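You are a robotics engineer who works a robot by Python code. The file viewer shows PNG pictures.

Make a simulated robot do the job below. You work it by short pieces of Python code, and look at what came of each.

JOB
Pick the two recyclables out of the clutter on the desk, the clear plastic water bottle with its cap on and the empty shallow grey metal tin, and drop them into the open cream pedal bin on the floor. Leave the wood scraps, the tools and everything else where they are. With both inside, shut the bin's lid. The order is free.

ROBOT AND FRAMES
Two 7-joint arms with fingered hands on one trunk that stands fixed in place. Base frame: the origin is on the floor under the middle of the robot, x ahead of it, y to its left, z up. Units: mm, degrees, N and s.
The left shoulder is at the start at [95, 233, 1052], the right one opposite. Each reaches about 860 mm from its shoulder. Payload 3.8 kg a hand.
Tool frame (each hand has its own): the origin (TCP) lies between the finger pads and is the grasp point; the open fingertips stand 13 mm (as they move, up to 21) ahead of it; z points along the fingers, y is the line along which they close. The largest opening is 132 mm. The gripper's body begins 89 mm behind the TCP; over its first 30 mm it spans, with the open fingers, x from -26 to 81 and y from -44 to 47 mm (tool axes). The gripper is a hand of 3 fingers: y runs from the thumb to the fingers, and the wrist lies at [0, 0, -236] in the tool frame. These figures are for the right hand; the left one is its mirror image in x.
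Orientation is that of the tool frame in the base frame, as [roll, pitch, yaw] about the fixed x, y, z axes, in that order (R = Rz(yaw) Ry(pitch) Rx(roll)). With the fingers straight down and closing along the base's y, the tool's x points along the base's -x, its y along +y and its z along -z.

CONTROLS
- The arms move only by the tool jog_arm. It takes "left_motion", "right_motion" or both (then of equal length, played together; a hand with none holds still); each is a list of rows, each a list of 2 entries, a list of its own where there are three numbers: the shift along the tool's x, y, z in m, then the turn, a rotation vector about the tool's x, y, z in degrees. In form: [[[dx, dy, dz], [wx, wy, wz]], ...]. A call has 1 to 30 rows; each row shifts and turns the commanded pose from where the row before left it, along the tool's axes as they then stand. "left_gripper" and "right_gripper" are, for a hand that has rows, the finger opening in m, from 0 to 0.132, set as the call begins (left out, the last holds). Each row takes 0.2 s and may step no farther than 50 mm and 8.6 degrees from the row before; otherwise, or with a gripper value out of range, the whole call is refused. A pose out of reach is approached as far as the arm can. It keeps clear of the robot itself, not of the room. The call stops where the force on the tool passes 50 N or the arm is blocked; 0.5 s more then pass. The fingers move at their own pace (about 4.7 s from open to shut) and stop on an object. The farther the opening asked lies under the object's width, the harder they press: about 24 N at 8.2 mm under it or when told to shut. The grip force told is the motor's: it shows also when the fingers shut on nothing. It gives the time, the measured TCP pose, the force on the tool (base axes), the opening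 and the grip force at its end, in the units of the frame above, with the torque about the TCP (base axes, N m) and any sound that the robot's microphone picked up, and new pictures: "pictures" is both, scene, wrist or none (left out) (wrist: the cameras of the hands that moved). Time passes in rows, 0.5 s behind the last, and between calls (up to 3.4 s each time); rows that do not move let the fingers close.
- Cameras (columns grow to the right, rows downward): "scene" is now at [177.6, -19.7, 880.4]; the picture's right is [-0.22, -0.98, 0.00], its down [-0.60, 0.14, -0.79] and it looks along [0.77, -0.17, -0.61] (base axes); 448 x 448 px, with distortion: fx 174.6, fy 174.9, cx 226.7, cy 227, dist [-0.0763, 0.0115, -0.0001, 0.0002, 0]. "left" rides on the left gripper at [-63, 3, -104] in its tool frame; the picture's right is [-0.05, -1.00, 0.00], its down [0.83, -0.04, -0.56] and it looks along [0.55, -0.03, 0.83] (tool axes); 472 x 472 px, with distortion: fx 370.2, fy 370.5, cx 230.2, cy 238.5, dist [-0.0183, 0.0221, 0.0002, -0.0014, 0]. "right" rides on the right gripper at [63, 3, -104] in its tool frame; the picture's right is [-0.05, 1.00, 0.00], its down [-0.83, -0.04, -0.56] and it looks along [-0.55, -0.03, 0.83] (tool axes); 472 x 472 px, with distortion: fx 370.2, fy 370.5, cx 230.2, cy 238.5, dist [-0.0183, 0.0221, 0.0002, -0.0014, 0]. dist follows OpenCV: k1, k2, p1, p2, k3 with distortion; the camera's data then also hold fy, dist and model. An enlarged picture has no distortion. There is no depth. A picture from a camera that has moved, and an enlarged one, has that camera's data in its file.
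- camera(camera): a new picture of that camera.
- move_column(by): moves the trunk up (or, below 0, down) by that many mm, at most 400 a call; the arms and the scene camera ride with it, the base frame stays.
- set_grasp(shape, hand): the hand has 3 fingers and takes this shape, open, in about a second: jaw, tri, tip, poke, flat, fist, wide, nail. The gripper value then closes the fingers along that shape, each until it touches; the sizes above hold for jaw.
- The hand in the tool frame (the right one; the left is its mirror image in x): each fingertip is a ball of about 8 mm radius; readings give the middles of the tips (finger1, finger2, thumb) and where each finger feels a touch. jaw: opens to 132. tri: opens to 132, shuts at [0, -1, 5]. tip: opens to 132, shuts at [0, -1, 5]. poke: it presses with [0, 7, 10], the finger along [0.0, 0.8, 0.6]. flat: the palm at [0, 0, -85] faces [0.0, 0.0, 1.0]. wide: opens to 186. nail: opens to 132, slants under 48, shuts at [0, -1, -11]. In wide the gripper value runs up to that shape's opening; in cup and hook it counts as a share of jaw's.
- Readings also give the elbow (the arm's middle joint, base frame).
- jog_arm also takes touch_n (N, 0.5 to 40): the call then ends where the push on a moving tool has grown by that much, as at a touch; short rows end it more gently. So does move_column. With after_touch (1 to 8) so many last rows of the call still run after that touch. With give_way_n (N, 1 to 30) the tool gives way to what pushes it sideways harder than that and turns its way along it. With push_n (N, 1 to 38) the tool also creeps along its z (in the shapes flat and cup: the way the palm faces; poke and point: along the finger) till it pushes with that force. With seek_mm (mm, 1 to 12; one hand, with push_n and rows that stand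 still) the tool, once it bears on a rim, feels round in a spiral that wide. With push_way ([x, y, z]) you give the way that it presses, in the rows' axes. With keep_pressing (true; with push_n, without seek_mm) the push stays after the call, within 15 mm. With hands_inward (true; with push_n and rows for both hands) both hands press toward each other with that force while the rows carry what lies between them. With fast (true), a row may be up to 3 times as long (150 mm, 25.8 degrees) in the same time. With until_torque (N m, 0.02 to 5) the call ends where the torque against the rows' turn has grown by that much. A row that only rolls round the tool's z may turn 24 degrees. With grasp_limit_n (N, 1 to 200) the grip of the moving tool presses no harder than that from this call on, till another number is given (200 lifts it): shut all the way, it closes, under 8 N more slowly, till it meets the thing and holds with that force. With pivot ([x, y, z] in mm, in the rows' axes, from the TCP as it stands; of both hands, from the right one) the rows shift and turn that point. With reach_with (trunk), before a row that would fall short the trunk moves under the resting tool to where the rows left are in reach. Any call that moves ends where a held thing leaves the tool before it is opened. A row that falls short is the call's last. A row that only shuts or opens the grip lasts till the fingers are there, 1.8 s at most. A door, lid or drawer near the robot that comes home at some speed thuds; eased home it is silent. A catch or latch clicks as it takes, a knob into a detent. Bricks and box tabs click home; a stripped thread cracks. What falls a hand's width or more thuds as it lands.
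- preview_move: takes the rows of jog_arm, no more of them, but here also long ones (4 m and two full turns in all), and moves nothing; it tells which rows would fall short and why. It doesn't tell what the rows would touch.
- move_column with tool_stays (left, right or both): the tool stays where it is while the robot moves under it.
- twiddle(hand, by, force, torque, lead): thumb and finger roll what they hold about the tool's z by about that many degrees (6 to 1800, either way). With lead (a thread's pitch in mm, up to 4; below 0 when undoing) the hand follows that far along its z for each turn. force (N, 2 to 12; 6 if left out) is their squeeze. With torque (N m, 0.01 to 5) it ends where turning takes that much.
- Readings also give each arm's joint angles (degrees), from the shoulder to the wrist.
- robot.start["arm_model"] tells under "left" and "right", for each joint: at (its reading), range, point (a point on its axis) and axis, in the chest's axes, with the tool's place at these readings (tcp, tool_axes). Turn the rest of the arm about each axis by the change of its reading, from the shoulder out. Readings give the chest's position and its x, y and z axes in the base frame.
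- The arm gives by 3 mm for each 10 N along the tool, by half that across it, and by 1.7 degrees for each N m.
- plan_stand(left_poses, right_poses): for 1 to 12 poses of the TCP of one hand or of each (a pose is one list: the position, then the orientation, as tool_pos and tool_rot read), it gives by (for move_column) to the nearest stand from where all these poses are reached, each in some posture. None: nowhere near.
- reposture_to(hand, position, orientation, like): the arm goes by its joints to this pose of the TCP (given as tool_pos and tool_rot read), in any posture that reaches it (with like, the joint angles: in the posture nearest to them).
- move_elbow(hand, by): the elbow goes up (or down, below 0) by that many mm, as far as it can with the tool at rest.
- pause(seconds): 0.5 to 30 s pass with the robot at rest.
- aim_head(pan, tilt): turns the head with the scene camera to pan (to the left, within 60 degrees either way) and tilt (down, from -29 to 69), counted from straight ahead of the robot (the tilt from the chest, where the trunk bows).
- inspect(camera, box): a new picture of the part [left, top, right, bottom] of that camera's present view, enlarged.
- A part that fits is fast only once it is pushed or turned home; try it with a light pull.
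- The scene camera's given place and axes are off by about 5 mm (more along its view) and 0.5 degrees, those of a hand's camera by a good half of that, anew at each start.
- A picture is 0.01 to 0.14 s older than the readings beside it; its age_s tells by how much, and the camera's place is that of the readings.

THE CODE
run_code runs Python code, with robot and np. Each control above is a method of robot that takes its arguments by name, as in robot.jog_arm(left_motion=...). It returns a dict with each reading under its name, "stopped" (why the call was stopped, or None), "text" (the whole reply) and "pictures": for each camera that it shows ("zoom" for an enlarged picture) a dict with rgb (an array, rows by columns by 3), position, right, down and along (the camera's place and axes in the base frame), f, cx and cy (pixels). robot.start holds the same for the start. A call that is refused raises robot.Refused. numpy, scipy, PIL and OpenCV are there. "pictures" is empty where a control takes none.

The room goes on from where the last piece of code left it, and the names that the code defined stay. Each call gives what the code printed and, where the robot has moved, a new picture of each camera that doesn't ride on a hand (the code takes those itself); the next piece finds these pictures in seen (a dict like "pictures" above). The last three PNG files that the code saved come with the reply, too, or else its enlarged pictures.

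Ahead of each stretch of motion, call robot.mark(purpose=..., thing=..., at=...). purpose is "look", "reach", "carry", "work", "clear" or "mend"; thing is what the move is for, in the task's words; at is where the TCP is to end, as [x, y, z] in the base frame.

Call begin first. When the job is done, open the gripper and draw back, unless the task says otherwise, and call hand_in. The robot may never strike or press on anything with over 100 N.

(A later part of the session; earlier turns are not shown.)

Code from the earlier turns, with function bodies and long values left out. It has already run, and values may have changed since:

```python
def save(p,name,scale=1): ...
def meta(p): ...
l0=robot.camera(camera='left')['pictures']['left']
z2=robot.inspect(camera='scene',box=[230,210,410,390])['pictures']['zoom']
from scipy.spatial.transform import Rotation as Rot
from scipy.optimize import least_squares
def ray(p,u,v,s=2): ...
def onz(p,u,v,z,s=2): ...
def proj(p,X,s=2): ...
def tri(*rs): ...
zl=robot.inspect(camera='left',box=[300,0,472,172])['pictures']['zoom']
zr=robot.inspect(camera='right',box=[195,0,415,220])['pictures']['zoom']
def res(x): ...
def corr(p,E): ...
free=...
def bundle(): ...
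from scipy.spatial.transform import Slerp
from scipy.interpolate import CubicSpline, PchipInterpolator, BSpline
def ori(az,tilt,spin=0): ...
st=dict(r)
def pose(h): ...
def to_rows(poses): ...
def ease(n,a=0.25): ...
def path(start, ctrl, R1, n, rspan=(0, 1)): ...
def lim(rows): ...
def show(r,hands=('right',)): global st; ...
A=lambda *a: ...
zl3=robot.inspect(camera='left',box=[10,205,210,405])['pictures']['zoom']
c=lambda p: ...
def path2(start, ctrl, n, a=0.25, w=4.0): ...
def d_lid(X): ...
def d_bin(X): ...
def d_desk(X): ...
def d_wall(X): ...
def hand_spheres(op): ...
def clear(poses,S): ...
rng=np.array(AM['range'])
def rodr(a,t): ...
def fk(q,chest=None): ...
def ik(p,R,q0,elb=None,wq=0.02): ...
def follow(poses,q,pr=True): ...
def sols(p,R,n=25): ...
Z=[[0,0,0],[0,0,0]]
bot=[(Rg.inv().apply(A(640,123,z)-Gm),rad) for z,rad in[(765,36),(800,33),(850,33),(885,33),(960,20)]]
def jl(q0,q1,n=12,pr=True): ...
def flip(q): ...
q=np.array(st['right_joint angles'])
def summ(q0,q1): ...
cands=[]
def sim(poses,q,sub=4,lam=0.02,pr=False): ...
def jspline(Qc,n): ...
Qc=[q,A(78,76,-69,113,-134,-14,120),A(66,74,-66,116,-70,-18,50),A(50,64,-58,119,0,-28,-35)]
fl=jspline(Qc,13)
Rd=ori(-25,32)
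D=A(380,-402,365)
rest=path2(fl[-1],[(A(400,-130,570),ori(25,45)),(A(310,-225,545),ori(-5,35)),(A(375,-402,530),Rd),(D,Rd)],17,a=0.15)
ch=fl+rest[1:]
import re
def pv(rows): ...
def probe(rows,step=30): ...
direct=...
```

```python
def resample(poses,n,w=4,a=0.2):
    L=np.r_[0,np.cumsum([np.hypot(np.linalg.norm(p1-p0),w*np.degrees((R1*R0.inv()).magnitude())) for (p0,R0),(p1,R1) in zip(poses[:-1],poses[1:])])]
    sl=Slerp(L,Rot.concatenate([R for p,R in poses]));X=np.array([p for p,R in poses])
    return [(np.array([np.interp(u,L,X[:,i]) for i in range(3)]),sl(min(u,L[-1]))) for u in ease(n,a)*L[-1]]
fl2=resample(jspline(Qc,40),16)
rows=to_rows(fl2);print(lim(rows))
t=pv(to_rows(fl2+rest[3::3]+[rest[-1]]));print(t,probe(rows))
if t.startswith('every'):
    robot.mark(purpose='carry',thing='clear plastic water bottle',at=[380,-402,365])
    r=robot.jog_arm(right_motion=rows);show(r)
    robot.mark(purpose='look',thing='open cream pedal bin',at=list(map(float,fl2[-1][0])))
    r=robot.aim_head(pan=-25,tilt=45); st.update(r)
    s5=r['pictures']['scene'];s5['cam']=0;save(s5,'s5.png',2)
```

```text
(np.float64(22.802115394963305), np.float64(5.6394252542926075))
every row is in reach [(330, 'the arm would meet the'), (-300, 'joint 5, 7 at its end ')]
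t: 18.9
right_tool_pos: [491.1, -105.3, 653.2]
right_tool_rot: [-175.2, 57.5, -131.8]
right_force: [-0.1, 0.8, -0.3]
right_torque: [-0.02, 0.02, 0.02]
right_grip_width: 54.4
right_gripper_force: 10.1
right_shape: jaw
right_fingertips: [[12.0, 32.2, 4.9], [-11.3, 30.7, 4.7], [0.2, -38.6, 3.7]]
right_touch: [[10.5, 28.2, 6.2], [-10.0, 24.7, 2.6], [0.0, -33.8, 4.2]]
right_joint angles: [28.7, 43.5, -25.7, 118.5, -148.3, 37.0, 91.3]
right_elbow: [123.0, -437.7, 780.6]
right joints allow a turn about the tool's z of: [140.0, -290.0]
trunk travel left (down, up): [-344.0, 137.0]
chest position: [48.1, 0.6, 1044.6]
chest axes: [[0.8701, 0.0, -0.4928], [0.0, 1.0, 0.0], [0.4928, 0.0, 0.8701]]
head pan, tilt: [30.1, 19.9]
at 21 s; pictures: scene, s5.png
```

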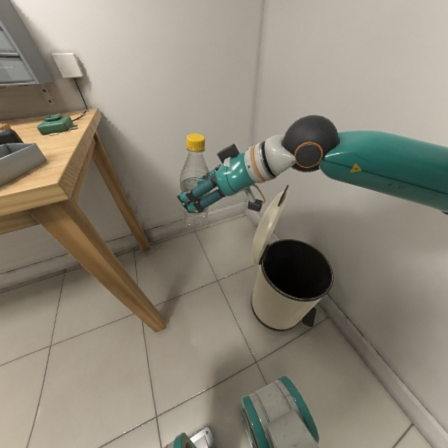

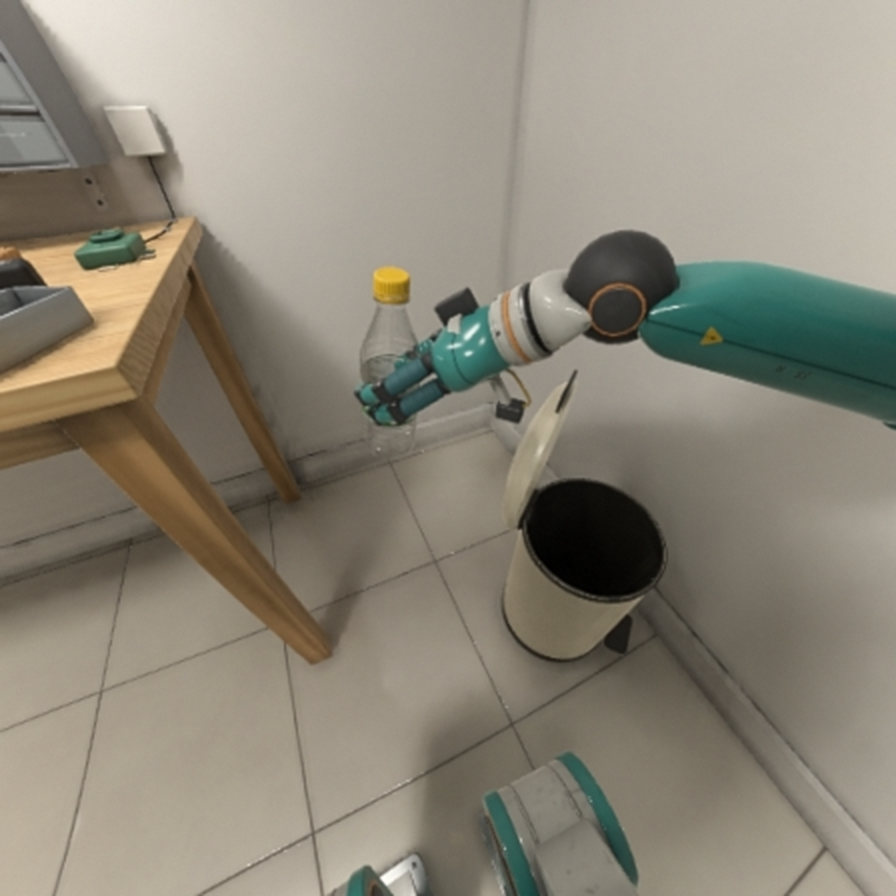

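```python
def hand_spheres(op):
    S=[((x,op/2+8,5),9) for x in(-12,12)]+[((0,-op/2-9,5),9)]+[((x,op/2+24,-25),13) for x in(-12,12)]+[((0,-op/2-24,-25),13)]
    S+=[((0,0,z),47) for z in(-120,-160,-200,-236)]+[((66,y,-108),18) for y in(-18,22)]+[((-45,0,-125),25)]
    return S
q=np.array(st['right_joint angles'])
for az,tl in ((20,28),(5,28)):
    Rd=ori(az,tl);D=A(370,-397,350)
    rest=path2(pose('right'),[(A(370,-105,585),ori(35,42)),(A(275,-215,540),ori(az+8,30)),(A(358,-402,525),Rd),(D,Rd)],22,a=0.2)
    print(lim(to_rows(rest)));Q=sim(rest,q,pr=True);clear(rest,hand_spheres(60)+bot);print(pv(to_rows(rest)))
```

```text
(np.float64(33.77897479433938), np.float64(3.918974973513497))
[ 485.4 -105.3  650.3] 42 57 [  27.6   42.8  -25.5  119.2 -149.7   38.1   92. ] 0.0 [ 115.5 -437.7  777.6]
[ 473.4 -105.6  643.5] 41 55 [  25.8   41.6  -25.3  120.7 -152.1   40.3   93.1] 0.0 [ 104.7 -434.   773.4]
[ 455.5 -106.5  633.4] 40 53 [  23.2   39.9  -25.2  122.6 -155.4   43.3   94.6] 0.0 [  88.9 -428.8  768.3]
[ 431.7 -109.1  620.2] 39 50 [  19.8   38.   -25.4  124.8 -159.4   46.9   96.3] 0.0 [  68.1 -422.6  763.7]
[ 405.7 -114.   605.9] 37 47 [  16.2   36.4  -25.8  126.8 -163.2   50.1   97.9] 0.0 [  45.5 -417.1  761.4]
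[ 380.1 -121.7  592.1] 38 43 [  12.    34.2  -25.3  128.3 -164.    53.    97.7] 6.4 [  19.5 -409.3  760.2]
[ 355.3 -133.3  578.9] 38 40 [   6.9   30.7  -23.1  129.5 -164.    55.4   94.6] 10.9 [ -12.5 -395.5  759.9]
[ 332.2 -150.   567.2] 37 37 [   1.8   27.7  -20.1  130.4 -164.    56.7   90.6] 11.2 [ -43.5 -383.   764.2]
[ 312.8 -173.1  557.6] 34 35 [  -2.6   26.7  -16.8  130.8 -164.    56.8   87.5] 6.4 [ -67.5 -379.6  773.5]
[ 300.6 -201.4  549.1] 29 33 [  -5.3   28.3  -13.8  130.4 -163.4   55.9   86.9] 0.0 [ -79.1 -389.4  785.3]
[ 297.2 -232.9  542.2] 28 31 [  -6.7   31.2  -10.6  129.1 -159.6   54.6   87. ] 0.0 [ -81.3 -405.   796.5]
[ 301.5 -265.1  537.1] 26 30 [  -7.    34.4   -7.3  126.9 -155.    53.1   86.8] 0.0 [ -76.8 -421.5  805.8]
[ 311.5 -296.6  533.5] 25 29 [  -6.4   37.6   -4.3  123.9 -150.    51.6   86.2] 0.0 [ -67.8 -437.5  813.6]
[ 324.8 -326.9  529.1] 23 29 [  -5.2   40.6   -2.   120.  -145.    49.8   85. ] 0.0 [ -55.8 -451.7  819.8]
[ 337.8 -353.8  514.6] 22 29 [  -3.2   42.5   -1.3  114.1 -140.8   47.    82.8] 0.0 [ -41.9 -460.2  820.8]
[ 348.5 -373.8  490. ] 21 28 [  -0.3   43.1   -2.4  106.7 -137.7   43.4   79.6] 0.0 [ -27.  -461.8  815.4]
[ 356.4 -386.3  459.7] 21 28 [   3.    42.6   -4.6   98.6 -135.3   39.4   76. ] 0.0 [ -11.5 -458.2  805.9]
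[ 362.1 -393.3  427.2] 20 28 [   6.7   41.5   -7.4   90.2 -132.7   35.1   71.8] 0.0 [   5.1 -451.4  794.6]
[ 366.  -396.4  396.6] 20 28 [  10.3   40.2  -10.2   81.9 -129.5   30.9   67.3] 0.0 [  21.9 -443.4  783.9]
[ 368.2 -397.2  373.4] 20 28 [  13.3   39.1  -12.6   75.3 -126.    27.6   63. ] 0.0 [  36.1 -436.3  776. ]
[ 369.4 -397.2  357.9] 20 28 [  15.4   38.4  -14.4   70.5 -122.7   25.2   59.4] 0.0 [  46.6 -431.   770.8]
[ 370. -397.  350.] 20 28 [  16.6   37.9  -15.3   67.9 -120.7   24.    57.3] 0.0 [  52.3 -428.   768.2]
lid [74, 74, 75, 80, 75, 59, 49, 48, 49, 51, 48, 48, 44, 46, 51, 46, 48, 49, 48, 47, 45, 44, 44]
bin [255, 250, 240, 226, 207, 188, 170, 153, 136, 119, 101, 84, 72, 67, 66, 61, 50, 39, 35, 37, 39, 40, 41]
desk [152, 152, 152, 153, 158, 169, 185, 205, 231, 259, 287, 316, 342, 363, 385, 404, 420, 429, 434, 436, 436, 436, 436]
wall [311, 313, 317, 322, 328, 333, 334, 332, 324, 308, 287, 261, 234, 206, 179, 154, 136, 125, 119, 116, 115, 115, 116]
sh [365, 361, 355, 346, 336, 327, 320, 314, 310, 308, 310, 316, 326, 340, 357, 383, 415, 447, 479, 508, 528, 542, 549]
every row is in reach
(np.float64(34.75024840465033), np.float64(4.756595812829771))
[ 485.2 -105.3  650.2] 42 57 [  27.6   42.7  -25.5  119.3 -149.8   38.2   92. ] 0.0 [ 115.3 -437.6  777.5]
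[ 472.9 -105.6  643.2] 41 55 [  25.7   41.5  -25.2  120.7 -152.3   40.4   93.2] 0.0 [ 104.2 -433.7  773.1]
[ 454.6 -106.6  632.9] 40 53 [  23.    39.7  -25.1  122.7 -155.8   43.6   94.8] 0.0 [  87.5 -427.8  767.5]
[ 430.4 -109.3  619.5] 38 50 [  19.4   37.4  -25.2  125.  -160.2   47.4   96.8] 0.0 [  65.1 -420.1  762.1]
[ 404.3 -114.4  605.1] 37 46 [  15.4   35.   -25.4  127.1 -164.    50.9   98.5] 2.1 [  39.8 -411.3  758.4]
[ 378.9 -122.2  591.4] 38 43 [  10.2   30.2  -23.5  128.7 -164.    54.4   96.3] 12.3 [   5.  -391.6  753.1]
[ 354.8 -133.6  578.7] 38 40 [   4.1   23.5  -20.   129.9 -164.    57.3   91.3] 20.0 [ -35.5 -360.9  750.7]
[ 332.9 -149.4  567.5] 37 39 [  -1.8   16.   -15.7  130.8 -164.    59.1   85. ] 24.9 [ -73.5 -323.9  754. ]
[ 314.7 -170.2  558.6] 33 37 [  -6.9    8.7  -10.7  131.4 -164.    59.9   78.6] 25.6 [-102.7 -285.7  761.6]
[ 302.2 -195.9  550.5] 27 35 [  -9.8    2.9   -5.3  131.4 -164.    60.6   73.3] 21.2 [-117.5 -256.1  768. ]
[ 297.2 -225.8  543.5] 21 32 [ -10.2    0.3    0.3  130.6 -164.    61.7   70.5] 13.2 [-119.  -244.   768.7]
[ 300.  -257.9  538.1] 13 30 [  -8.8    1.     5.3  129.1 -164.    63.1   70.3] 2.7 [-112.2 -250.7  764.3]
[ 309.1 -290.1  534.2] 10 29 [  -6.3    3.6    9.8  126.9 -161.2   64.3   71.1] 0.0 [-100.4 -268.1  758. ]
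[ 322.3 -321.5  530.5] 9 29 [  -3.4    6.8   13.8  123.8 -157.5   65.2   71.4] 0.0 [ -85.  -287.9  751.8]
[ 335.9 -350.1  517.6] 7 29 [  -0.5    9.6   16.8  118.5 -154.5   64.1   70.9] 0.0 [ -68.5 -304.4  746.6]
[ 347.3 -371.7  493.4] 6 28 [   2.3   11.4   18.2  111.2 -152.5   60.9   69.3] 0.0 [ -52.3 -314.6  741.9]
[ 355.8 -385.4  462.7] 6 28 [   5.    12.4   18.6  103.1 -151.3   56.3   67. ] 0.0 [ -36.7 -319.4  737.1]
[ 361.8 -393.   429.4] 5 28 [   7.8   12.9   18.3   94.5 -150.1   51.    64.4] 0.0 [ -20.7 -321.4  732.4]
[ 365.8 -396.3  397.9] 5 28 [  10.5   13.3   17.8   86.2 -148.7   45.8   61.6] 0.0 [  -4.9 -322.2  728.3]
[ 368.1 -397.2  374.1] 5 28 [  12.7   13.7   17.2   79.5 -147.1   41.6   59.2] 0.0 [   8.4 -322.8  725.4]
[ 369.4 -397.2  358.1] 5 28 [  14.3   14.    16.8   74.7 -145.8   38.7   57.3] 0.0 [  18.3 -323.3  723.7]
[ 370. -397.  350.] 5 28 [  15.2   14.2   16.5   72.2 -144.9   37.1   56.3] 0.0 [  23.6 -323.6  722.9]
lid [74, 74, 76, 80, 74, 59, 50, 50, 52, 53, 54, 50, 45, 46, 53, 51, 52, 53, 53, 52, 50, 49, 49]
bin [255, 250, 240, 225, 206, 188, 170, 154, 138, 123, 107, 91, 76, 68, 65, 59, 48, 37, 34, 38, 40, 41, 41]
desk [152, 152, 152, 153, 158, 169, 184, 204, 227, 252, 278, 302, 326, 349, 372, 394, 411, 422, 427, 430, 430, 430, 430]
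wall [311, 313, 317, 323, 329, 335, 339, 340, 336, 328, 313, 293, 268, 239, 208, 179, 158, 144, 137, 133, 132, 133, 133]
sh [365, 361, 355, 346, 335, 326, 318, 313, 308, 305, 305, 309, 316, 326, 341, 365, 397, 431, 464, 494, 516, 531, 538]
right hand would fall short: row 7, 8, 9, 10 (row 7: the arm would meet the robot's body; short by 8.0 mm and 1.0 degrees; another posture of the arm reaches the last pose; with reach_with the robot looks for a place from which the rows are in reach)
at 21 s; pictures: scene
```

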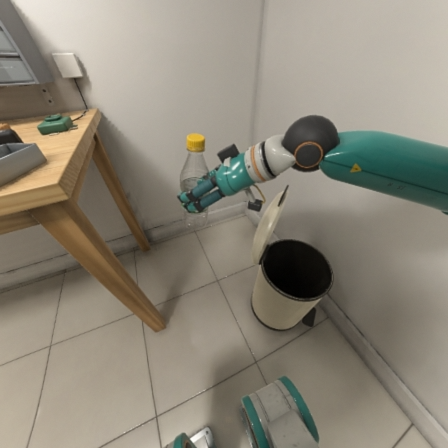

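```python
K1,e1=tri(ray(c(s5),600,830),ray(c(l0),543,375));K2,e2=tri(ray(c(s5),510,865),ray(c(l0),460,368));print(K1,e1,K2,e2)
def d_knee(X):
    u=(K2-K1)/np.linalg.norm(K2-K1);t=np.clip((X-K1)@u,0,np.linalg.norm(K2-K1));return np.linalg.norm(X-K1-t*u)-65
Rd=ori(20,28);D=A(370,-397,350)
rest=path2(pose('right'),[(A(370,-105,590),ori(44,42)),(A(280,-215,550),ori(32,30)),(A(358,-402,530),Rd),(D,Rd)],22,a=0.2)
print([int(min(d_knee(p+R.apply(cc))-rad for cc,rad in hand_spheres(60)+bot)) for p,R in rest])
Q=sim(rest,q);print(Q[:,4]);clear(rest,hand_spheres(60)+bot);print(pv(to_rows(rest)))
```

```text
[  71.4 -154.3  368.1] [0.3, 0.3] [ 97.1 -59.1 412.9] [2.0, 2.0]
[311, 305, 294, 279, 259, 227, 197, 172, 154, 144, 143, 150, 165, 187, 211, 231, 245, 251, 249, 248, 244, 242, 241]
[-149.1 -150.4 -152.2 -154.6 -157.1 -159.4 -161.4 -163.  -163.5 -162.4
 -159.8 -156.2 -151.8 -147.4 -143.7 -141.  -138.8 -136.4 -133.2 -129.7
 -126.2 -123.9]
lid [74, 74, 75, 78, 74, 57, 47, 46, 45, 47, 46, 46, 43, 45, 52, 46, 47, 48, 48, 47, 45, 44, 44]
bin [255, 250, 240, 226, 207, 188, 170, 152, 135, 119, 103, 88, 79, 75, 73, 65, 52, 39, 36, 38, 39, 40, 41]
desk [152, 152, 152, 154, 160, 173, 191, 214, 237, 263, 291, 319, 346, 368, 388, 407, 421, 430, 434, 436, 436, 436, 436]
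wall [311, 312, 314, 317, 319, 321, 320, 316, 307, 292, 272, 249, 223, 197, 172, 149, 134, 124, 118, 116, 115, 115, 116]
sh [365, 362, 356, 347, 338, 328, 320, 313, 308, 305, 307, 314, 325, 339, 357, 385, 416, 448, 479, 508, 528, 542, 549]
every row is in reach
at 21 s; pictures: scene
```

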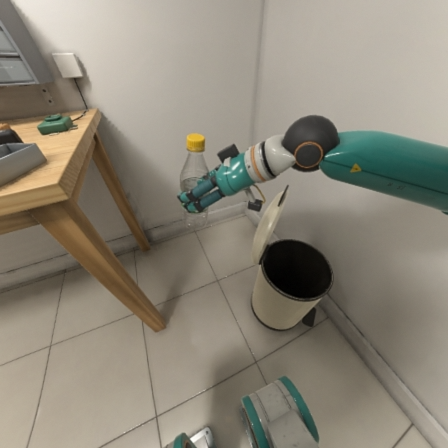

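```python
robot.mark(purpose='carry',thing='clear plastic water bottle',at=[370,-397,350])
r=robot.jog_arm(right_motion=to_rows(rest),pictures='wrist');show(r)
save(r['pictures']['right'],'r6.png',2)
save(robot.inspect(camera='left',box=[10,205,210,405])['pictures']['zoom'],'l6.png',2)
save(robot.inspect(camera='scene',box=[200,160,400,360])['pictures']['zoom'],'z6.png',2)
```

```text
t: 25.4
right_tool_pos: [371.4, -394.8, 349.8]
right_tool_rot: [179.7, 28.0, -159.9]
right_force: [0.3, 0.1, -0.4]
right_torque: [-0.02, -0.02, -0.01]
right_grip_width: 54.5
right_gripper_force: 10.1
right_shape: jaw
right_fingertips: [[12.0, 32.1, 5.1], [-12.1, 30.2, 5.1], [-0.5, -39.8, 4.5]]
right_touch: [[10.9, 27.6, 4.8], [-10.1, 25.4, 3.1], [0.3, -32.9, 4.1]]
right_joint angles: [23.0, 49.5, -38.7, 68.3, -123.3, 12.1, 80.6]
right_elbow: [92.6, -467.9, 797.1]
right joints allow a turn about the tool's z of: [180.0, -300.0]
trunk travel left (down, up): [-344.0, 137.0]
chest position: [48.1, 0.6, 1044.4]
chest axes: [[0.87, 0.0, -0.4931], [0.0, 1.0, 0.0], [0.4931, 0.0, 0.87]]
head pan, tilt: [-25.0, 45.1]
at 25 s; pictures: scene, r6.png, l6.png, z6.png
```

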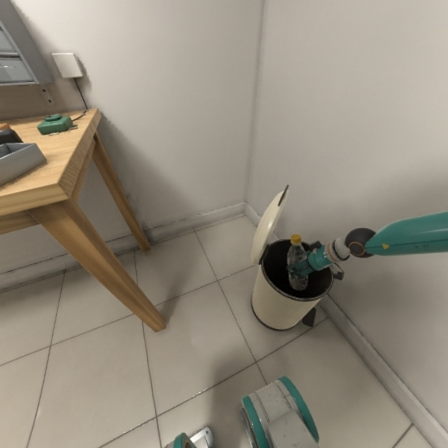

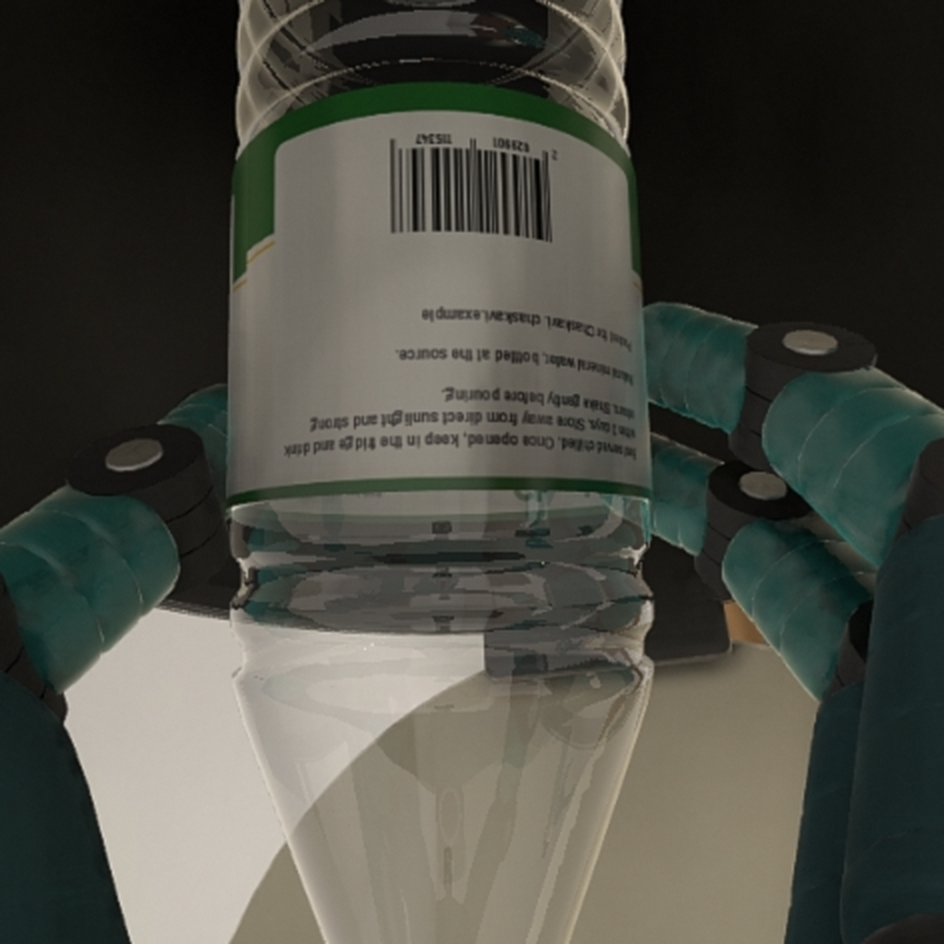

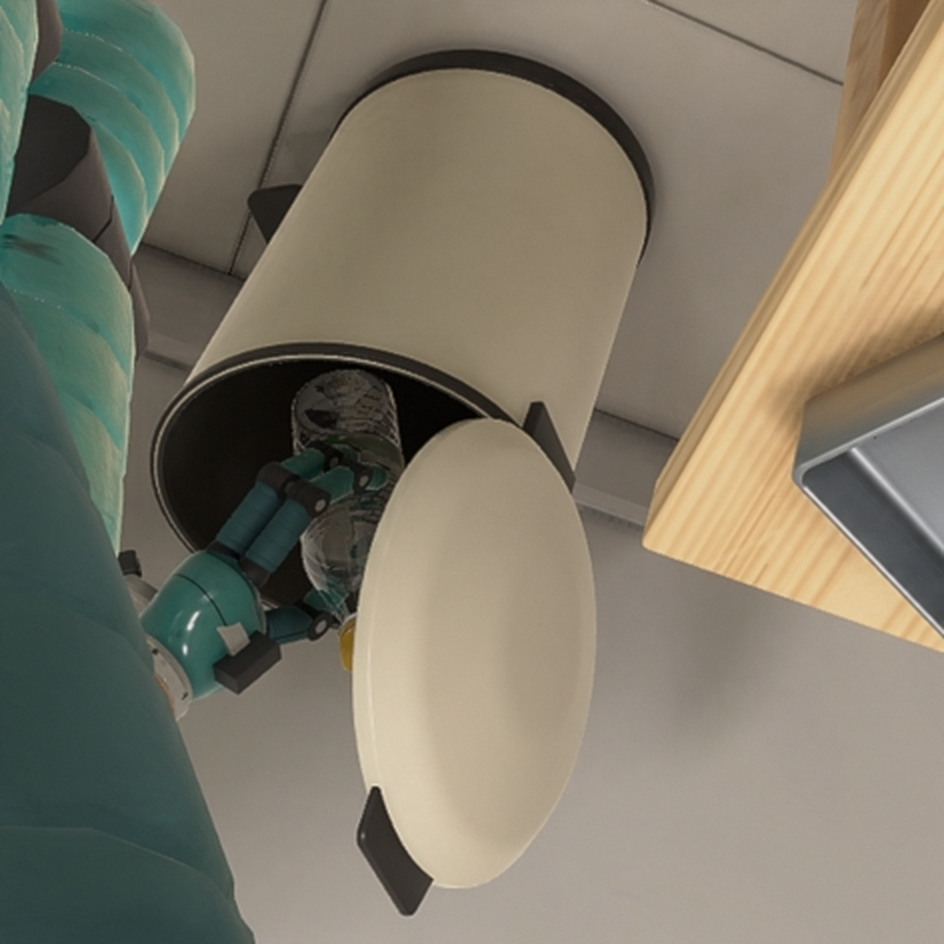

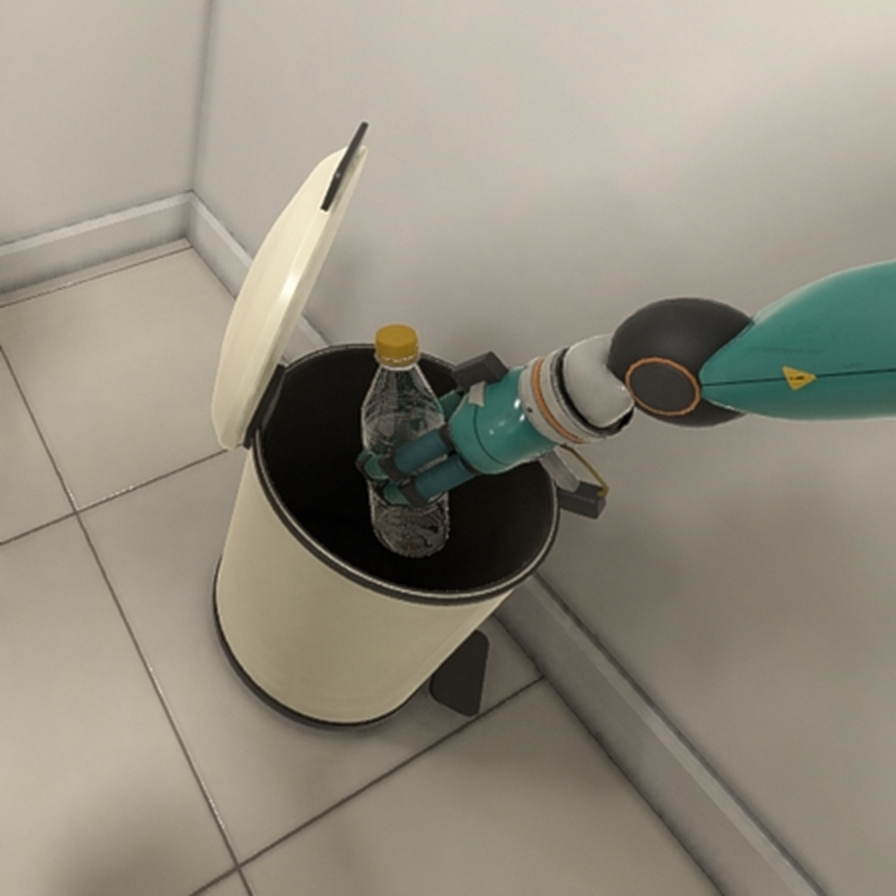

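```python
robot.mark(purpose='clear',thing='clear plastic water bottle',at=[370,-397,350])
r=robot.jog_arm(right_motion=[Z]*4,right_gripper=0.088,pictures='wrist');show(r)
r7=r['pictures']['right'];r7['cam']=2;save(r7,'r7.png',2)
z7=robot.inspect(camera='scene',box=[230,170,370,310])['pictures']['zoom'];z7['cam']=0;save(z7,'z7.png',2)
```

```text
t: 27.6
right_tool_pos: [371.4, -395.1, 350.1]
right_tool_rot: [179.8, 27.9, -159.8]
right_force: [0.0, -0.1, -0.2]
right_mean force: [-0.16, 0.21, -0.11]
right_torque: [0.01, -0.03, 0.0]
right_grip_width: 87.4
right_gripper_force: 0.0
right_shape: jaw
right_fingertips: [[11.1, 52.2, 5.2], [-11.6, 52.6, 4.9], [-0.1, -53.3, 4.0]]
right_joint angles: [22.9, 49.6, -38.6, 68.4, -123.4, 12.3, 80.7]
right_elbow: [91.2, -468.5, 798.3]
right joints allow a turn about the tool's z of: [180.0, -300.0]
trunk travel left (down, up): [-344.0, 137.0]
chest position: [48.2, 0.6, 1044.4]
chest axes: [[0.87, 0.0, -0.4931], [0.0, 1.0, 0.0], [0.4931, 0.0, 0.87]]
head pan, tilt: [-25.0, 45.1]
heard: thud, thud
at 28 s; pictures: scene, r7.png, z7.png
```

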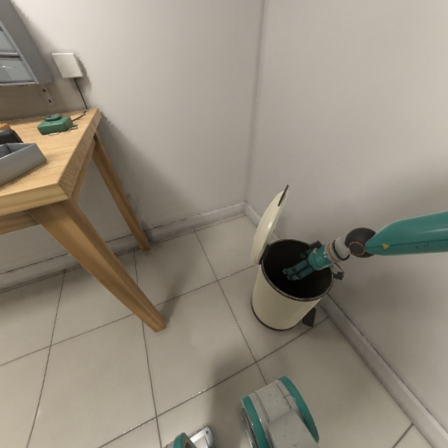

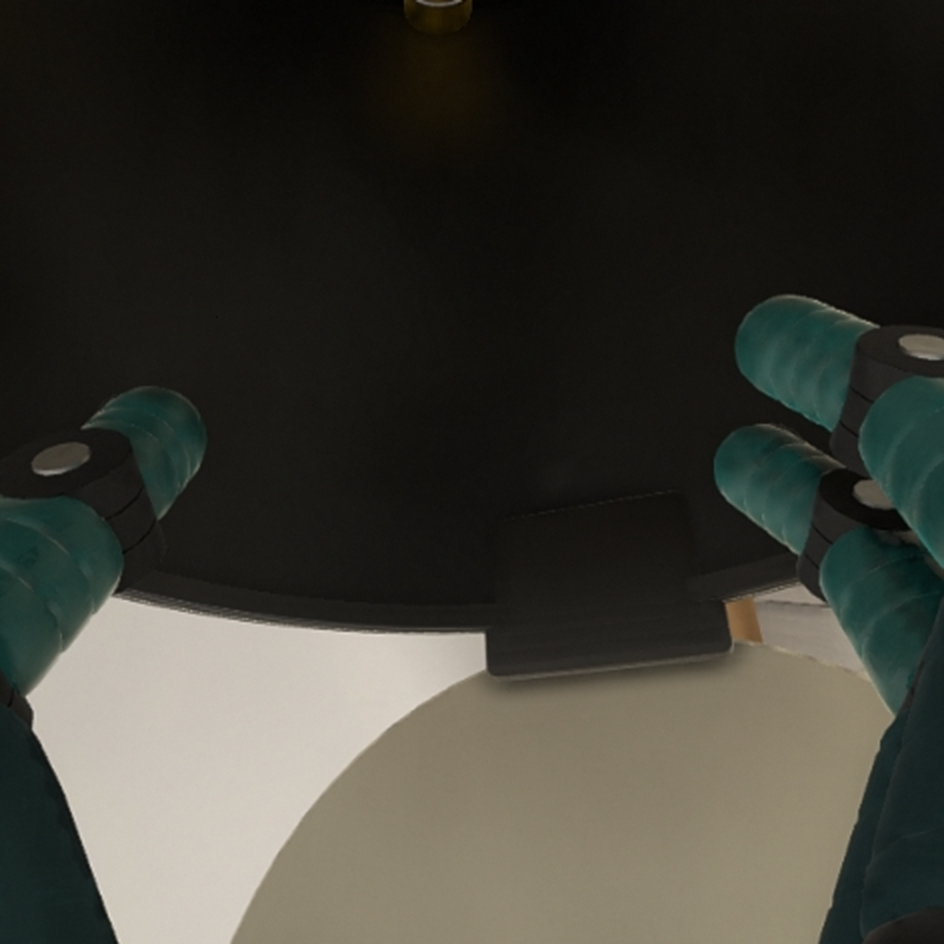

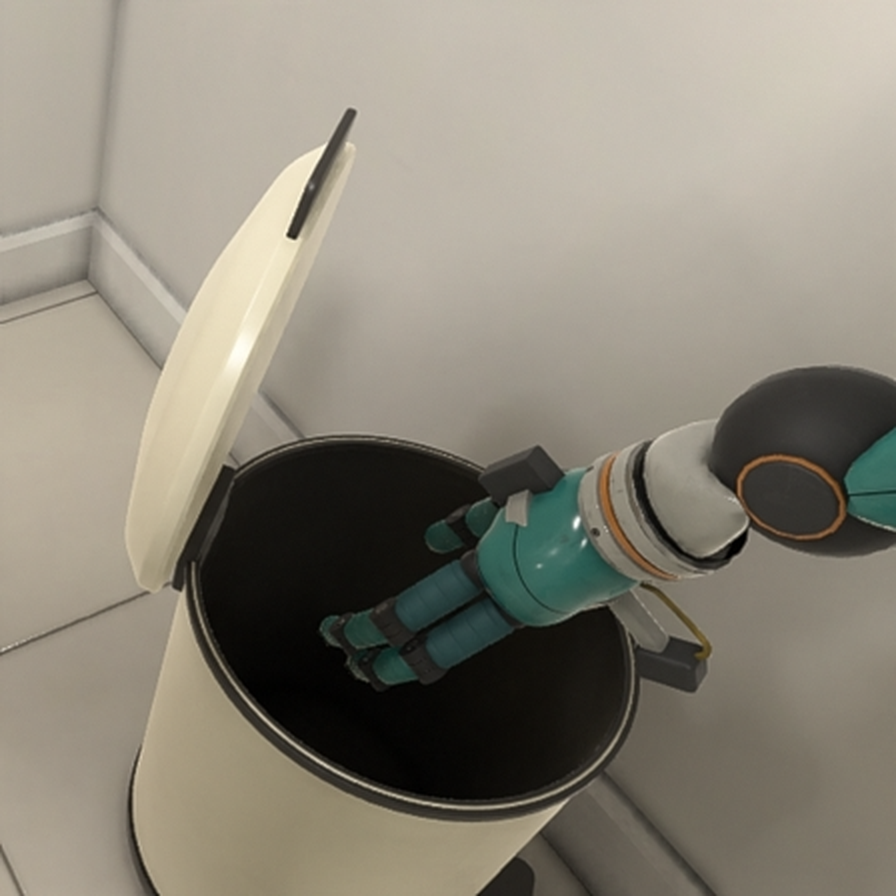

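```python
free['tab1']=[(z2,392,155),(zr,741,372),(zl,797,14),(zl3,376,786),(z7,292,236)]
free['tab2']=[(z2,449,63),(zr,552,543),(zl3,408,910),(z7,352,110)]
free['tab3']=[(z2,413,120),(zr,745,403),(zl3,361,833),(z7,312,188)]
free['h1']=[(r7,490,677),(zr,447,388),(z7,232,467)]
free['h2']=[(r7,731,654),(zr,575,281),(z7,179,584)]
(E,g,binp,P),f=bundle()
print(binp,np.abs(f.fun).max(),np.sqrt(np.mean(f.fun**2)))
for k in ('tab1','tab3','tab2','h1','h2','near','left','far','right','dc'): print(k,P[k],tri(*[ray(c(p),u,v) for p,u,v in free[k]])[1])
BC=np.r_[binp[:2],0]
tm=(P['tab2']+P['tab3'])/2;hm=(P['h1']+P['h2'])/2
for nm,v in dict(tabdir=P['tab3']-P['tab2'],hdir=P['h2']-P['h1'],tm=tm-BC,hm=hm-BC).items(): print(nm,np.degrees(np.arctan2(v[1],v[0])),np.linalg.norm(v[:2]),v[2])
# lid underside outline fit
out=[(r7,[(232,940),(270,860),(330,780),(400,718),(470,680),(790,655),(850,682),(890,712)]),(zr,[(302,590),(320,530),(370,465),(430,410),(620,268),(700,212),(780,170),(850,150),(890,165),(880,215),(830,290),(760,355),(480,562),(400,598),(335,612)]),(zl,[(310,204),(400,198),(500,170),(600,135),(700,90),(800,42)])]
def lidres(x):
    az,el=np.radians(x[3:5]);n=A(np.cos(az)*np.cos(el),np.sin(az)*np.cos(el),np.sin(el));u=A(-np.sin(az),np.cos(az),0);v=np.cross(n,u)
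    t=np.linspace(0,2*np.pi,3000);C=x[:3]+x[5]*(np.outer(np.cos(t),u)+np.outer(np.sin(t),v));R=[]
    for p,pts in out:
        pc=c(p);ok=(C-pc['position'])@pc['along']>80;uv=proj(pc,C[ok])
        R+=[np.linalg.norm(uv-pt,axis=1).min() for pt in pts]
    return R
fl_=least_squares(lidres,[455,-328,475,37,1,123],diff_step=1e-3,loss='soft_l1',f_scale=3);print(fl_.x,np.round(fl_.fun,1))
```

```text
[ 368.3 -392.9  349.   120. ] 14.556055828224634 1.1671682096273324
tab1 [ 431.4 -299.1  592.9] [0.2, 1.2, 0.3, 1.0, 0.4]
tab3 [ 433.9 -304.8  615.2] [0.3, 0.5, 0.5, 0.4]
tab2 [ 473.2 -357.7  615.1] [0.3, 0.5, 0.7, 0.7]
h1 [ 482.1 -350.6  359.4] [0.4, 0.4, 0.5]
h2 [ 441.2 -295.5  359.8] [9.8, 5.7, 13.3]
near [473.1 172.6 778.8] [0.3, 0.2, 0.4]
left [502.9 225.  779. ] [0.0, 0.0, 0.0]
far [576.1 181.3 780.2] [0.8, 0.4, 0.2, 0.4]
right [546.2 128.4 780.3] [0.3, 0.4, 0.9, 0.2]
dc [452.9  92.5 747.9] [0.4, 0.8, 0.4, 0.2]
tabdir 126.61790211741945 65.93274485483761 0.08498413466406873
hdir 126.61232264135471 68.62370955396335 0.4029297186435201
tm 35.89217039847531 105.25342128542698 615.1565331309232
hm 36.81719290526662 116.62744663756398 359.568287824085
[ 458.2 -327.4  478.5   36.6    4.1  126. ] [ 7.2  0.6  2.3  3.7  1.8  6.6  0.7 12.7  9.7  0.5  3.4  0.5  5.9  1.
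  0.3  2.9  6.5  0.1  6.3  2.7  4.3  1.2  4.4  0.4  1.9  0.7  2.1  0.5
  1.5]
at 28 s; pictures: none, as the robot has not moved
```

```python
free.pop('h2');(E,g,binp,P),f=bundle();BC=np.r_[binp[:2],0];print(binp)
q=np.array(st['right_joint angles'])
cands=[]
for V,Rv in [(A(335,-375,470),ori(20,36)),(A(320,-330,490),ori(20,36)),(A(290,-250,520),ori(15,32))]:
    qv,e=ik(V,Rv,A(10,45,-25,110,25,-30,-70));print(qv,e)
    ps=jl(q,qv,8);clear(ps,hand_spheres(88));cands.append((V,Rv,qv))
```

```text
[ 368.2 -393.9  348.2  120.2]
[ -0.2  56.7 -20.5 101.8  26.  -17.3 -71.5] 0.004045868392446836
[ 370.8 -395.3  350.2] az 21 tilt 28 bottle tilt 22 elbow [  92.  -466.2  799.3]
[ 376.8 -374.7  372.5] az 26 tilt 34 bottle tilt 16 elbow [  78.7 -472.2  804.6]
[ 385.2 -365.4  397.3] az 26 tilt 40 bottle tilt 11 elbow [  65.8 -477.9  810.6]
[ 392.  -366.1  420.5] az 23 tilt 44 bottle tilt 6 elbow [  53.2 -483.3  817.3]
[ 394.  -373.4  439.2] az 19 tilt 46 bottle tilt 4 elbow [  41.  -488.5  824.6]
[ 389.3 -382.6  452.2] az 16 tilt 46 bottle tilt 4 elbow [  29.3 -493.4  832.6]
[ 377.3 -388.6  459.9] az 13 tilt 44 bottle tilt 7 elbow [  18.1 -497.9  841.2]
[ 358.6 -387.1  464.6] az 14 tilt 40 bottle tilt 10 elbow [   7.3 -502.2  850.3]
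[ 335. -375.  470.] az 20 tilt 36 bottle tilt 14 elbow [  -2.8 -506.3  860. ]
lid [61, 45, 34, 28, 29, 37, 49, 64, 78]
bin [33, 36, 44, 62, 79, 94, 102, 103, 102]
desk [423, 405, 396, 395, 400, 407, 414, 418, 416]
wall [116, 117, 118, 120, 121, 122, 124, 126, 128]
sh [549, 538, 526, 513, 499, 484, 469, 453, 437]
[ -4.5  50.5 -16.7 111.3  19.2 -26.1 -71.1] 0.002406056724871302
[ 370.8 -395.3  350.2] az 21 tilt 28 bottle tilt 22 elbow [  92.  -466.2  799.3]
[ 379.7 -362.1  376.4] az 27 tilt 36 bottle tilt 14 elbow [  75.3 -469.6  801.9]
[ 390.3 -344.7  406.1] az 26 tilt 43 bottle tilt 8 elbow [  58.7 -472.8  805.6]
[ 397.9 -341.1  433.8] az 22 tilt 48 bottle tilt 3 elbow [  42.3 -475.7  810.1]
[ 398.9 -346.2  455.5] az 17 tilt 50 bottle tilt 0 elbow [  26.2 -478.3  815.6]
[ 391.3 -353.5  469.6] az 13 tilt 50 bottle tilt 2 elbow [  10.3 -480.6  822.1]
[ 374.7 -356.4  477.5] az 11 tilt 46 bottle tilt 5 elbow [  -5.2 -482.7  829.4]
[ 350.2 -349.5  482.5] az 12 tilt 41 bottle tilt 9 elbow [ -20.3 -484.5  837.6]
[ 320. -330.  490.] az 20 tilt 36 bottle tilt 14 elbow [ -34.9 -486.   846.7]
lid [61, 36, 17, 8, 8, 16, 30, 47, 63]
bin [33, 28, 41, 65, 85, 98, 106, 110, 120]
desk [423, 393, 376, 369, 371, 377, 382, 383, 379]
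wall [116, 126, 135, 143, 151, 157, 159, 166, 173]
sh [549, 534, 518, 501, 483, 463, 442, 421, 398]
[ -6.8  37.7 -18.9 126.    4.2 -47.7 -65.2] 0.007276039839202178
[ 370.8 -395.3  350.2] az 21 tilt 28 bottle tilt 22 elbow [  92.  -466.2  799.3]
[ 386. -334.  383.] az 28 tilt 40 bottle tilt 11 elbow [  71.8 -463.4  795.9]
[ 400.9 -298.7  423. ] az 26 tilt 50 bottle tilt 4 elbow [  51.2 -460.2  794. ]
[ 410.  -286.2  459.7] az 20 tilt 56 bottle tilt 7 elbow [  30.5 -456.6  793.4]
[ 409.1 -287.9  486.3] az 13 tilt 58 bottle tilt 8 elbow [   9.5 -452.6  794.3]
[ 395.7 -293.4  501. ] az 6 tilt 55 bottle tilt 6 elbow [ -11.4 -448.2  796.6]
[ 369.8 -292.7  506.8] az 3 tilt 49 bottle tilt 4 elbow [ -32.2 -443.4  800.3]
[ 333.6 -279.   510.4] az 4 tilt 41 bottle tilt 10 elbow [ -52.8 -438.   805.5]
[ 290. -250.  520.] az 15 tilt 32 bottle tilt 18 elbow [ -73.1 -432.3  812.1]
lid [61, 15, -9, -12, -9, -9, -8, 26, 83]
bin [33, 16, 57, 95, 119, 130, 134, 143, 156]
desk [423, 366, 330, 313, 311, 314, 318, 318, 318]
wall [116, 146, 174, 198, 218, 221, 223, 237, 265]
sh [549, 529, 507, 482, 456, 427, 397, 366, 332]
at 28 s; pictures: none, as the robot has not moved
```

```python
def ori2(az,tilt,yaw): return ori(az,tilt,az-yaw)   # lean toward az, hand yawed to yaw
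TC=(P['near']+P['left']+P['far']+P['right'])/4;print(TC)
Rt=ori(149,0);PT_=A(TC[0],TC[1],815)
back=path2(pose('right'),[(A(345,-400,480),ori2(22,28,25)),(A(265,-215,540),ori2(40,30,50)),(A(350,-40,730),ori2(55,35,95)),(A(430,70,885),ori2(60,20,130)),(A(TC[0],TC[1],870),Rt),(PT_,Rt)],30,a=0.17)
print(lim(to_rows(back)));Q=sim(back+[(A(TC[0],TC[1],771),Rt)],q,pr=True);clear(back,hand_spheres(88));print(pv(to_rows(back)));print(pv(to_rows(back[::2]+[(A(TC[0],TC[1],771),Rt)])))
```

```text
[525.1 176.6 779.5]
(np.float64(40.08877233518444), np.float64(6.608431557697312))
[ 369.5 -395.3  359. ] 21 28 [  21.    50.   -36.    71.3 -126.3   14.1   82.1] 0.0 [  83.7 -469.9  802.4]
[ 365.8 -395.1  375.9] 21 28 [  17.9   51.3  -32.3   76.7 -130.    17.    84.3] 0.0 [  70.2 -477.4  810. ]
[ 359.7 -392.8  400.4] 22 28 [  13.8   53.1  -28.3   84.  -133.9   20.5   87. ] 0.0 [  53.5 -487.6  822.2]
[ 350.4 -385.8  431.4] 23 28 [   8.9   55.5  -24.3   92.8 -137.6   24.2   89.6] 0.0 [  35.3 -498.9  838.6]
[ 337.  -369.3  465.4] 25 28 [   3.8   57.6  -20.7  102.6 -141.6   28.1   91.8] 0.0 [  16.9 -508.4  856.3]
[ 322.3 -344.2  491.4] 27 29 [  -0.    58.4  -18.8  110.9 -145.6   31.6   92.9] 0.0 [   2.4 -511.9  866.7]
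[ 307.4 -312.9  508.1] 31 29 [  -2.1   57.6  -18.9  117.3 -149.9   35.    92.8] 0.0 [  -8.4 -509.6  867.5]
[ 294.7 -279.4  520.7] 34 29 [  -2.6   56.1  -20.5  122.4 -154.1   38.5   92. ] 0.0 [ -14.8 -504.4  862.5]
[ 287.6 -246.9  536.9] 37 30 [  -1.8   55.1  -22.7  127.3 -157.5   42.7   90.7] 0.0 [ -14.5 -500.5  856.4]
[ 285.6 -216.3  556.2] 39 31 [   0.4   54.5  -25.3  132.  -159.8   47.4   88.9] 0.0 [  -6.9 -497.4  848.8]
[ 288.1 -187.8  577.8] 42 31 [   4.    54.   -28.1  136.2 -161.    52.7   86.9] 0.0 [   7.7 -494.3  839.4]
[ 294.2 -161.3  600.9] 44 32 [   8.9   53.4  -30.8  140.  -161.    58.5   84.7] 0.0 [  29.1 -490.   828.5]
[ 303.2 -136.8  625.1] 46 33 [  15.    52.5  -33.3  143.  -159.8   64.5   82.5] 0.0 [  56.8 -483.4  817.1]
[ 314.2 -113.8  649.9] 47 32 [  22.    51.1  -35.4  144.  -157.5   70.7   80.2] 9.6 [  90.  -473.5  806.4]
[325.7 -91.4 675.1] 48 31 [  29.7   48.9  -36.9  144.  -154.1   77.2   77.8] 19.7 [ 127.5 -458.5  797.2]
[337.4 -69.4 700.4] 50 31 [  37.9   46.   -37.9  144.  -149.8   83.9   75.7] 21.1 [ 168.9 -438.1  791.4]
[349.5 -48.  725.8] 53 31 [  46.5   42.7  -38.5  144.  -144.8   90.3   73.8] 14.0 [ 212.7 -412.9  792. ]
[361.8 -27.3 751.4] 56 32 [  55.2   39.3  -38.8  144.  -139.2   95.7   72. ] 0.2 [ 256.2 -385.4  801. ]
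[374.5  -7.4 777.1] 58 30 [  63.8   36.2  -38.8  140.6 -133.4  100.1   70. ] 0.0 [ 296.  -357.   817.8]
[387.5  11.6 802.7] 59 28 [  71.9   33.1  -38.7  136.  -127.6  103.7   67.4] 0.0 [ 330.3 -328.3  840.5]
[401.3  30.3 827.4] 60 25 [  79.5   30.2  -38.7  130.  -122.4  106.5   63.7] 0.0 [ 358.3 -300.   867. ]
[416.8  50.5 848.9] 61 22 [  86.6   27.3  -39.2  122.4 -118.3  108.3   58.5] 0.0 [ 379.5 -271.8  895.1]
[434.2  72.5 865.6] 62 19 [  93.2   24.1  -40.4  113.1 -115.2  109.2   51.9] 0.0 [ 394.4 -243.1  923.2]
[453.8  96.  875.8] 63 15 [  99.4   20.6  -42.1  101.9 -113.1  109.5   43.9] 0.0 [ 403.3 -213.   950.4]
[474.9 120.3 877.9] 65 10 [ 105.1   16.4  -44.5   88.7 -112.1  108.9   34.8] 0.0 [ 406.1 -180.2  975.6]
[496.4 144.4 871.8] 67 6 [ 110.5   11.3  -47.2   73.3 -111.8  107.5   24.5] 0.0 [ 402.  -143.3  998.7]
[512.6 162.6 858.9] 69 2 [ 114.5    6.2  -49.5   59.4 -112.2  105.4   15.2] 0.0 [ 392.6 -110.5 1013.9]
[521.8 172.9 840.7] 70 0 [ 116.3    2.3  -51.3   49.8 -112.9  102.9    9. ] 0.0 [ 383.   -88.4 1018.2]
code25:15: RuntimeWarning: invalid value encountered in arccos
  p,T,pts,_=fk(q);print(p1,round(np.degrees(np.arctan2(T[1,2],T[0,2]))),round(np.degrees(np.arccos(-T[2,2]))),q,round(np.linalg.norm(p-p1),1),pts[3])
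Traceback (most recent call last):
  File "code34", line 6, in <module>
    print(lim(to_rows(back)));Q=sim(back+[(A(TC[0],TC[1],771),Rt)],q,pr=True);clear(back,hand_spheres(88));print(pv(to_rows(back)));print(pv(to_rows(back[::2]+[(A(TC[0],TC[1],771),Rt)])))
                                ~~~^^^^^^^^^^^^^^^^^^^^^^^^^^^^^^^^^^^^^^^^^^
  File "code25", line 15, in sim
    p,T,pts,_=fk(q);print(p1,round(np.degrees(np.arctan2(T[1,2],T[0,2]))),round(np.degrees(np.arccos(-T[2,2]))),q,round(np.linalg.norm(p-p1),1),pts[3])
                                                                          ~~~~~^^^^^^^^^^^^^^^^^^^^^^^^^^^^^^^^
ValueError: cannot convert float NaN to integer
at 28 s; pictures: none, as the robot has not moved
```

```python
def rep(poses,q,step=2):
    Q=sim(poses,q)
    for (p1,R1),qq in list(zip(poses[1:],Q))[::step]:
        p,T,pts,_=fk(qq);print(p1,qq,round(np.linalg.norm(p-p1),1),pts[3])
    return Q
back=path2(pose('right'),[(A(335,-385,440),ori2(15,26,20)),(A(270,-190,455),ori2(25,24,40)),(A(375,-15,630),ori2(45,24,85)),(A(400,30,870),ori2(55,20,125)),(A(TC[0],TC[1],865),Rt),(PT_,Rt)],30,a=0.17)
print(lim(to_rows(back)));Q=rep(back+[(A(TC[0],TC[1],771),Rt)],q);clear(back,hand_spheres(88));print(pv(to_rows(back)));print(pv(to_rows(back[::2]+[(A(TC[0],TC[1],771),Rt)])))
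```

```text
(np.float64(40.39814827759332), np.float64(6.590157398431119))
[ 367.9 -393.9  358.5] [  20.3   49.2  -34.5   71.8 -128.3   15.1   83. ] 0.0 [  79.5 -467.5  799.9]
[ 350.5 -381.7  395.6] [  11.3   48.6  -23.9   86.  -141.8   25.    90.4] 0.0 [  35.7 -472.8  808.1]
[ 319.4 -331.7  438.2] [   3.2   45.5  -19.   103.5 -155.6   37.2   95.7] 0.0 [  -9.2 -465.   811.6]
[ 294.6 -258.2  451.6] [   1.7   39.   -22.6  112.1 -164.    46.1   94. ] 6.9 [ -28.9 -436.2  793. ]
[ 291.7 -189.   476.8] [   2.2   29.3  -23.6  118.7 -164.    57.2   81.3] 25.1 [ -40.4 -389.3  766.1]
[ 307.5 -131.6  515.8] [   9.4   27.6  -29.7  124.3 -164.    68.7   76.2] 35.2 [  -4.5 -376.   747.5]
[333.4 -84.4 561.7] [  25.4   33.3  -40.9  127.7 -164.    78.7   80.8] 19.8 [  90. -391.  745.]
[357.  -44.8 614.6] [  39.4   32.9  -45.2  129.9 -161.2   88.7   77.8] 0.0 [ 168.7 -373.3  750.5]
[375.  -14.3 674.7] [  51.6   30.   -44.6  131.3 -151.8   98.8   72. ] 0.0 [ 233.6 -342.6  765.4]
[386.5   5.7 741.2] [  63.4   27.2  -41.6  131.8 -140.6  108.1   66.9] 0.0 [ 292.2 -310.4  795. ]
[398.3  24.  807.3] [  75.9   24.1  -37.6  128.2 -128.4  115.    61.4] 1.6 [ 343.8 -274.   839.8]
[425.8  59.4 855.1] [  90.5   21.9  -38.8  114.5 -117.6  115.    52.2] 0.4 [ 387.  -236.1  906. ]
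[468.3 110.1 867.2] [ 101.9   15.2  -42.4   90.8 -115.1  112.7   35.4] 0.0 [ 401.1 -179.5  957. ]
[508.6 157.3 853.8] [ 111.9    6.   -47.    62.4 -115.4  107.5   16.4] 0.0 [ 392.1 -114.3 1000. ]
[524.5 175.9 824.2] [ 115.     0.   -49.6   46.5 -116.6  102.4    6.3] 0.0 [ 377.1  -79.5 1009. ]
[525.1 176.6 771. ] [ 110.6   -1.4  -52.3   44.7 -118.8   97.5    5. ] 0.0 [371.6 -78.8 982.5]
lid [60, 62, 66, 70, 71, 68, 71, 69, 47, 32, 33, 55, 80, 112, 146, 167, 192, 222, 251, 274, 296, 319, 344, 369, 392, 413, 433, 446, 451, 448, 444]
bin [33, 34, 39, 43, 50, 66, 84, 93, 104, 127, 158, 191, 227, 263, 298, 325, 352, 380, 409, 438, 468, 498, 528, 556, 579, 598, 613, 622, 622, 615, 608]
desk [422, 422, 420, 414, 402, 381, 358, 335, 312, 288, 266, 245, 220, 196, 170, 143, 119, 98, 80, 66, 64, 74, 90, 105, 108, 99, 95, 88, 75, 61, 52]
wall [116, 119, 124, 135, 155, 187, 221, 255, 286, 314, 339, 362, 383, 403, 422, 439, 455, 468, 479, 487, 495, 507, 525, 550, 581, 615, 650, 677, 691, 696, 697]
sh [550, 540, 522, 495, 462, 430, 409, 395, 381, 367, 354, 342, 333, 326, 320, 315, 311, 309, 308, 308, 311, 326, 353, 391, 436, 485, 533, 569, 592, 601, 602]
right hand would fall short: row 8, 9, 10, 11, 12 (row 8: joint 5 at its end (1 is at the shoulder); short by 8.0 mm and 1.0 degrees; another posture of the arm reaches the last pose; with reach_with the robot looks for a place from which the rows are in reach)
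right hand would fall short: row 4, 5, 6, 7, 8, 9, 10, 11 (row 4: joint 5 at its end (1 is at the shoulder); short by 10.0 mm and 1.0 degrees; another posture of the arm reaches the last pose; with reach_with the robot looks for a place from which the rows are in reach)
at 28 s; pictures: scene
```

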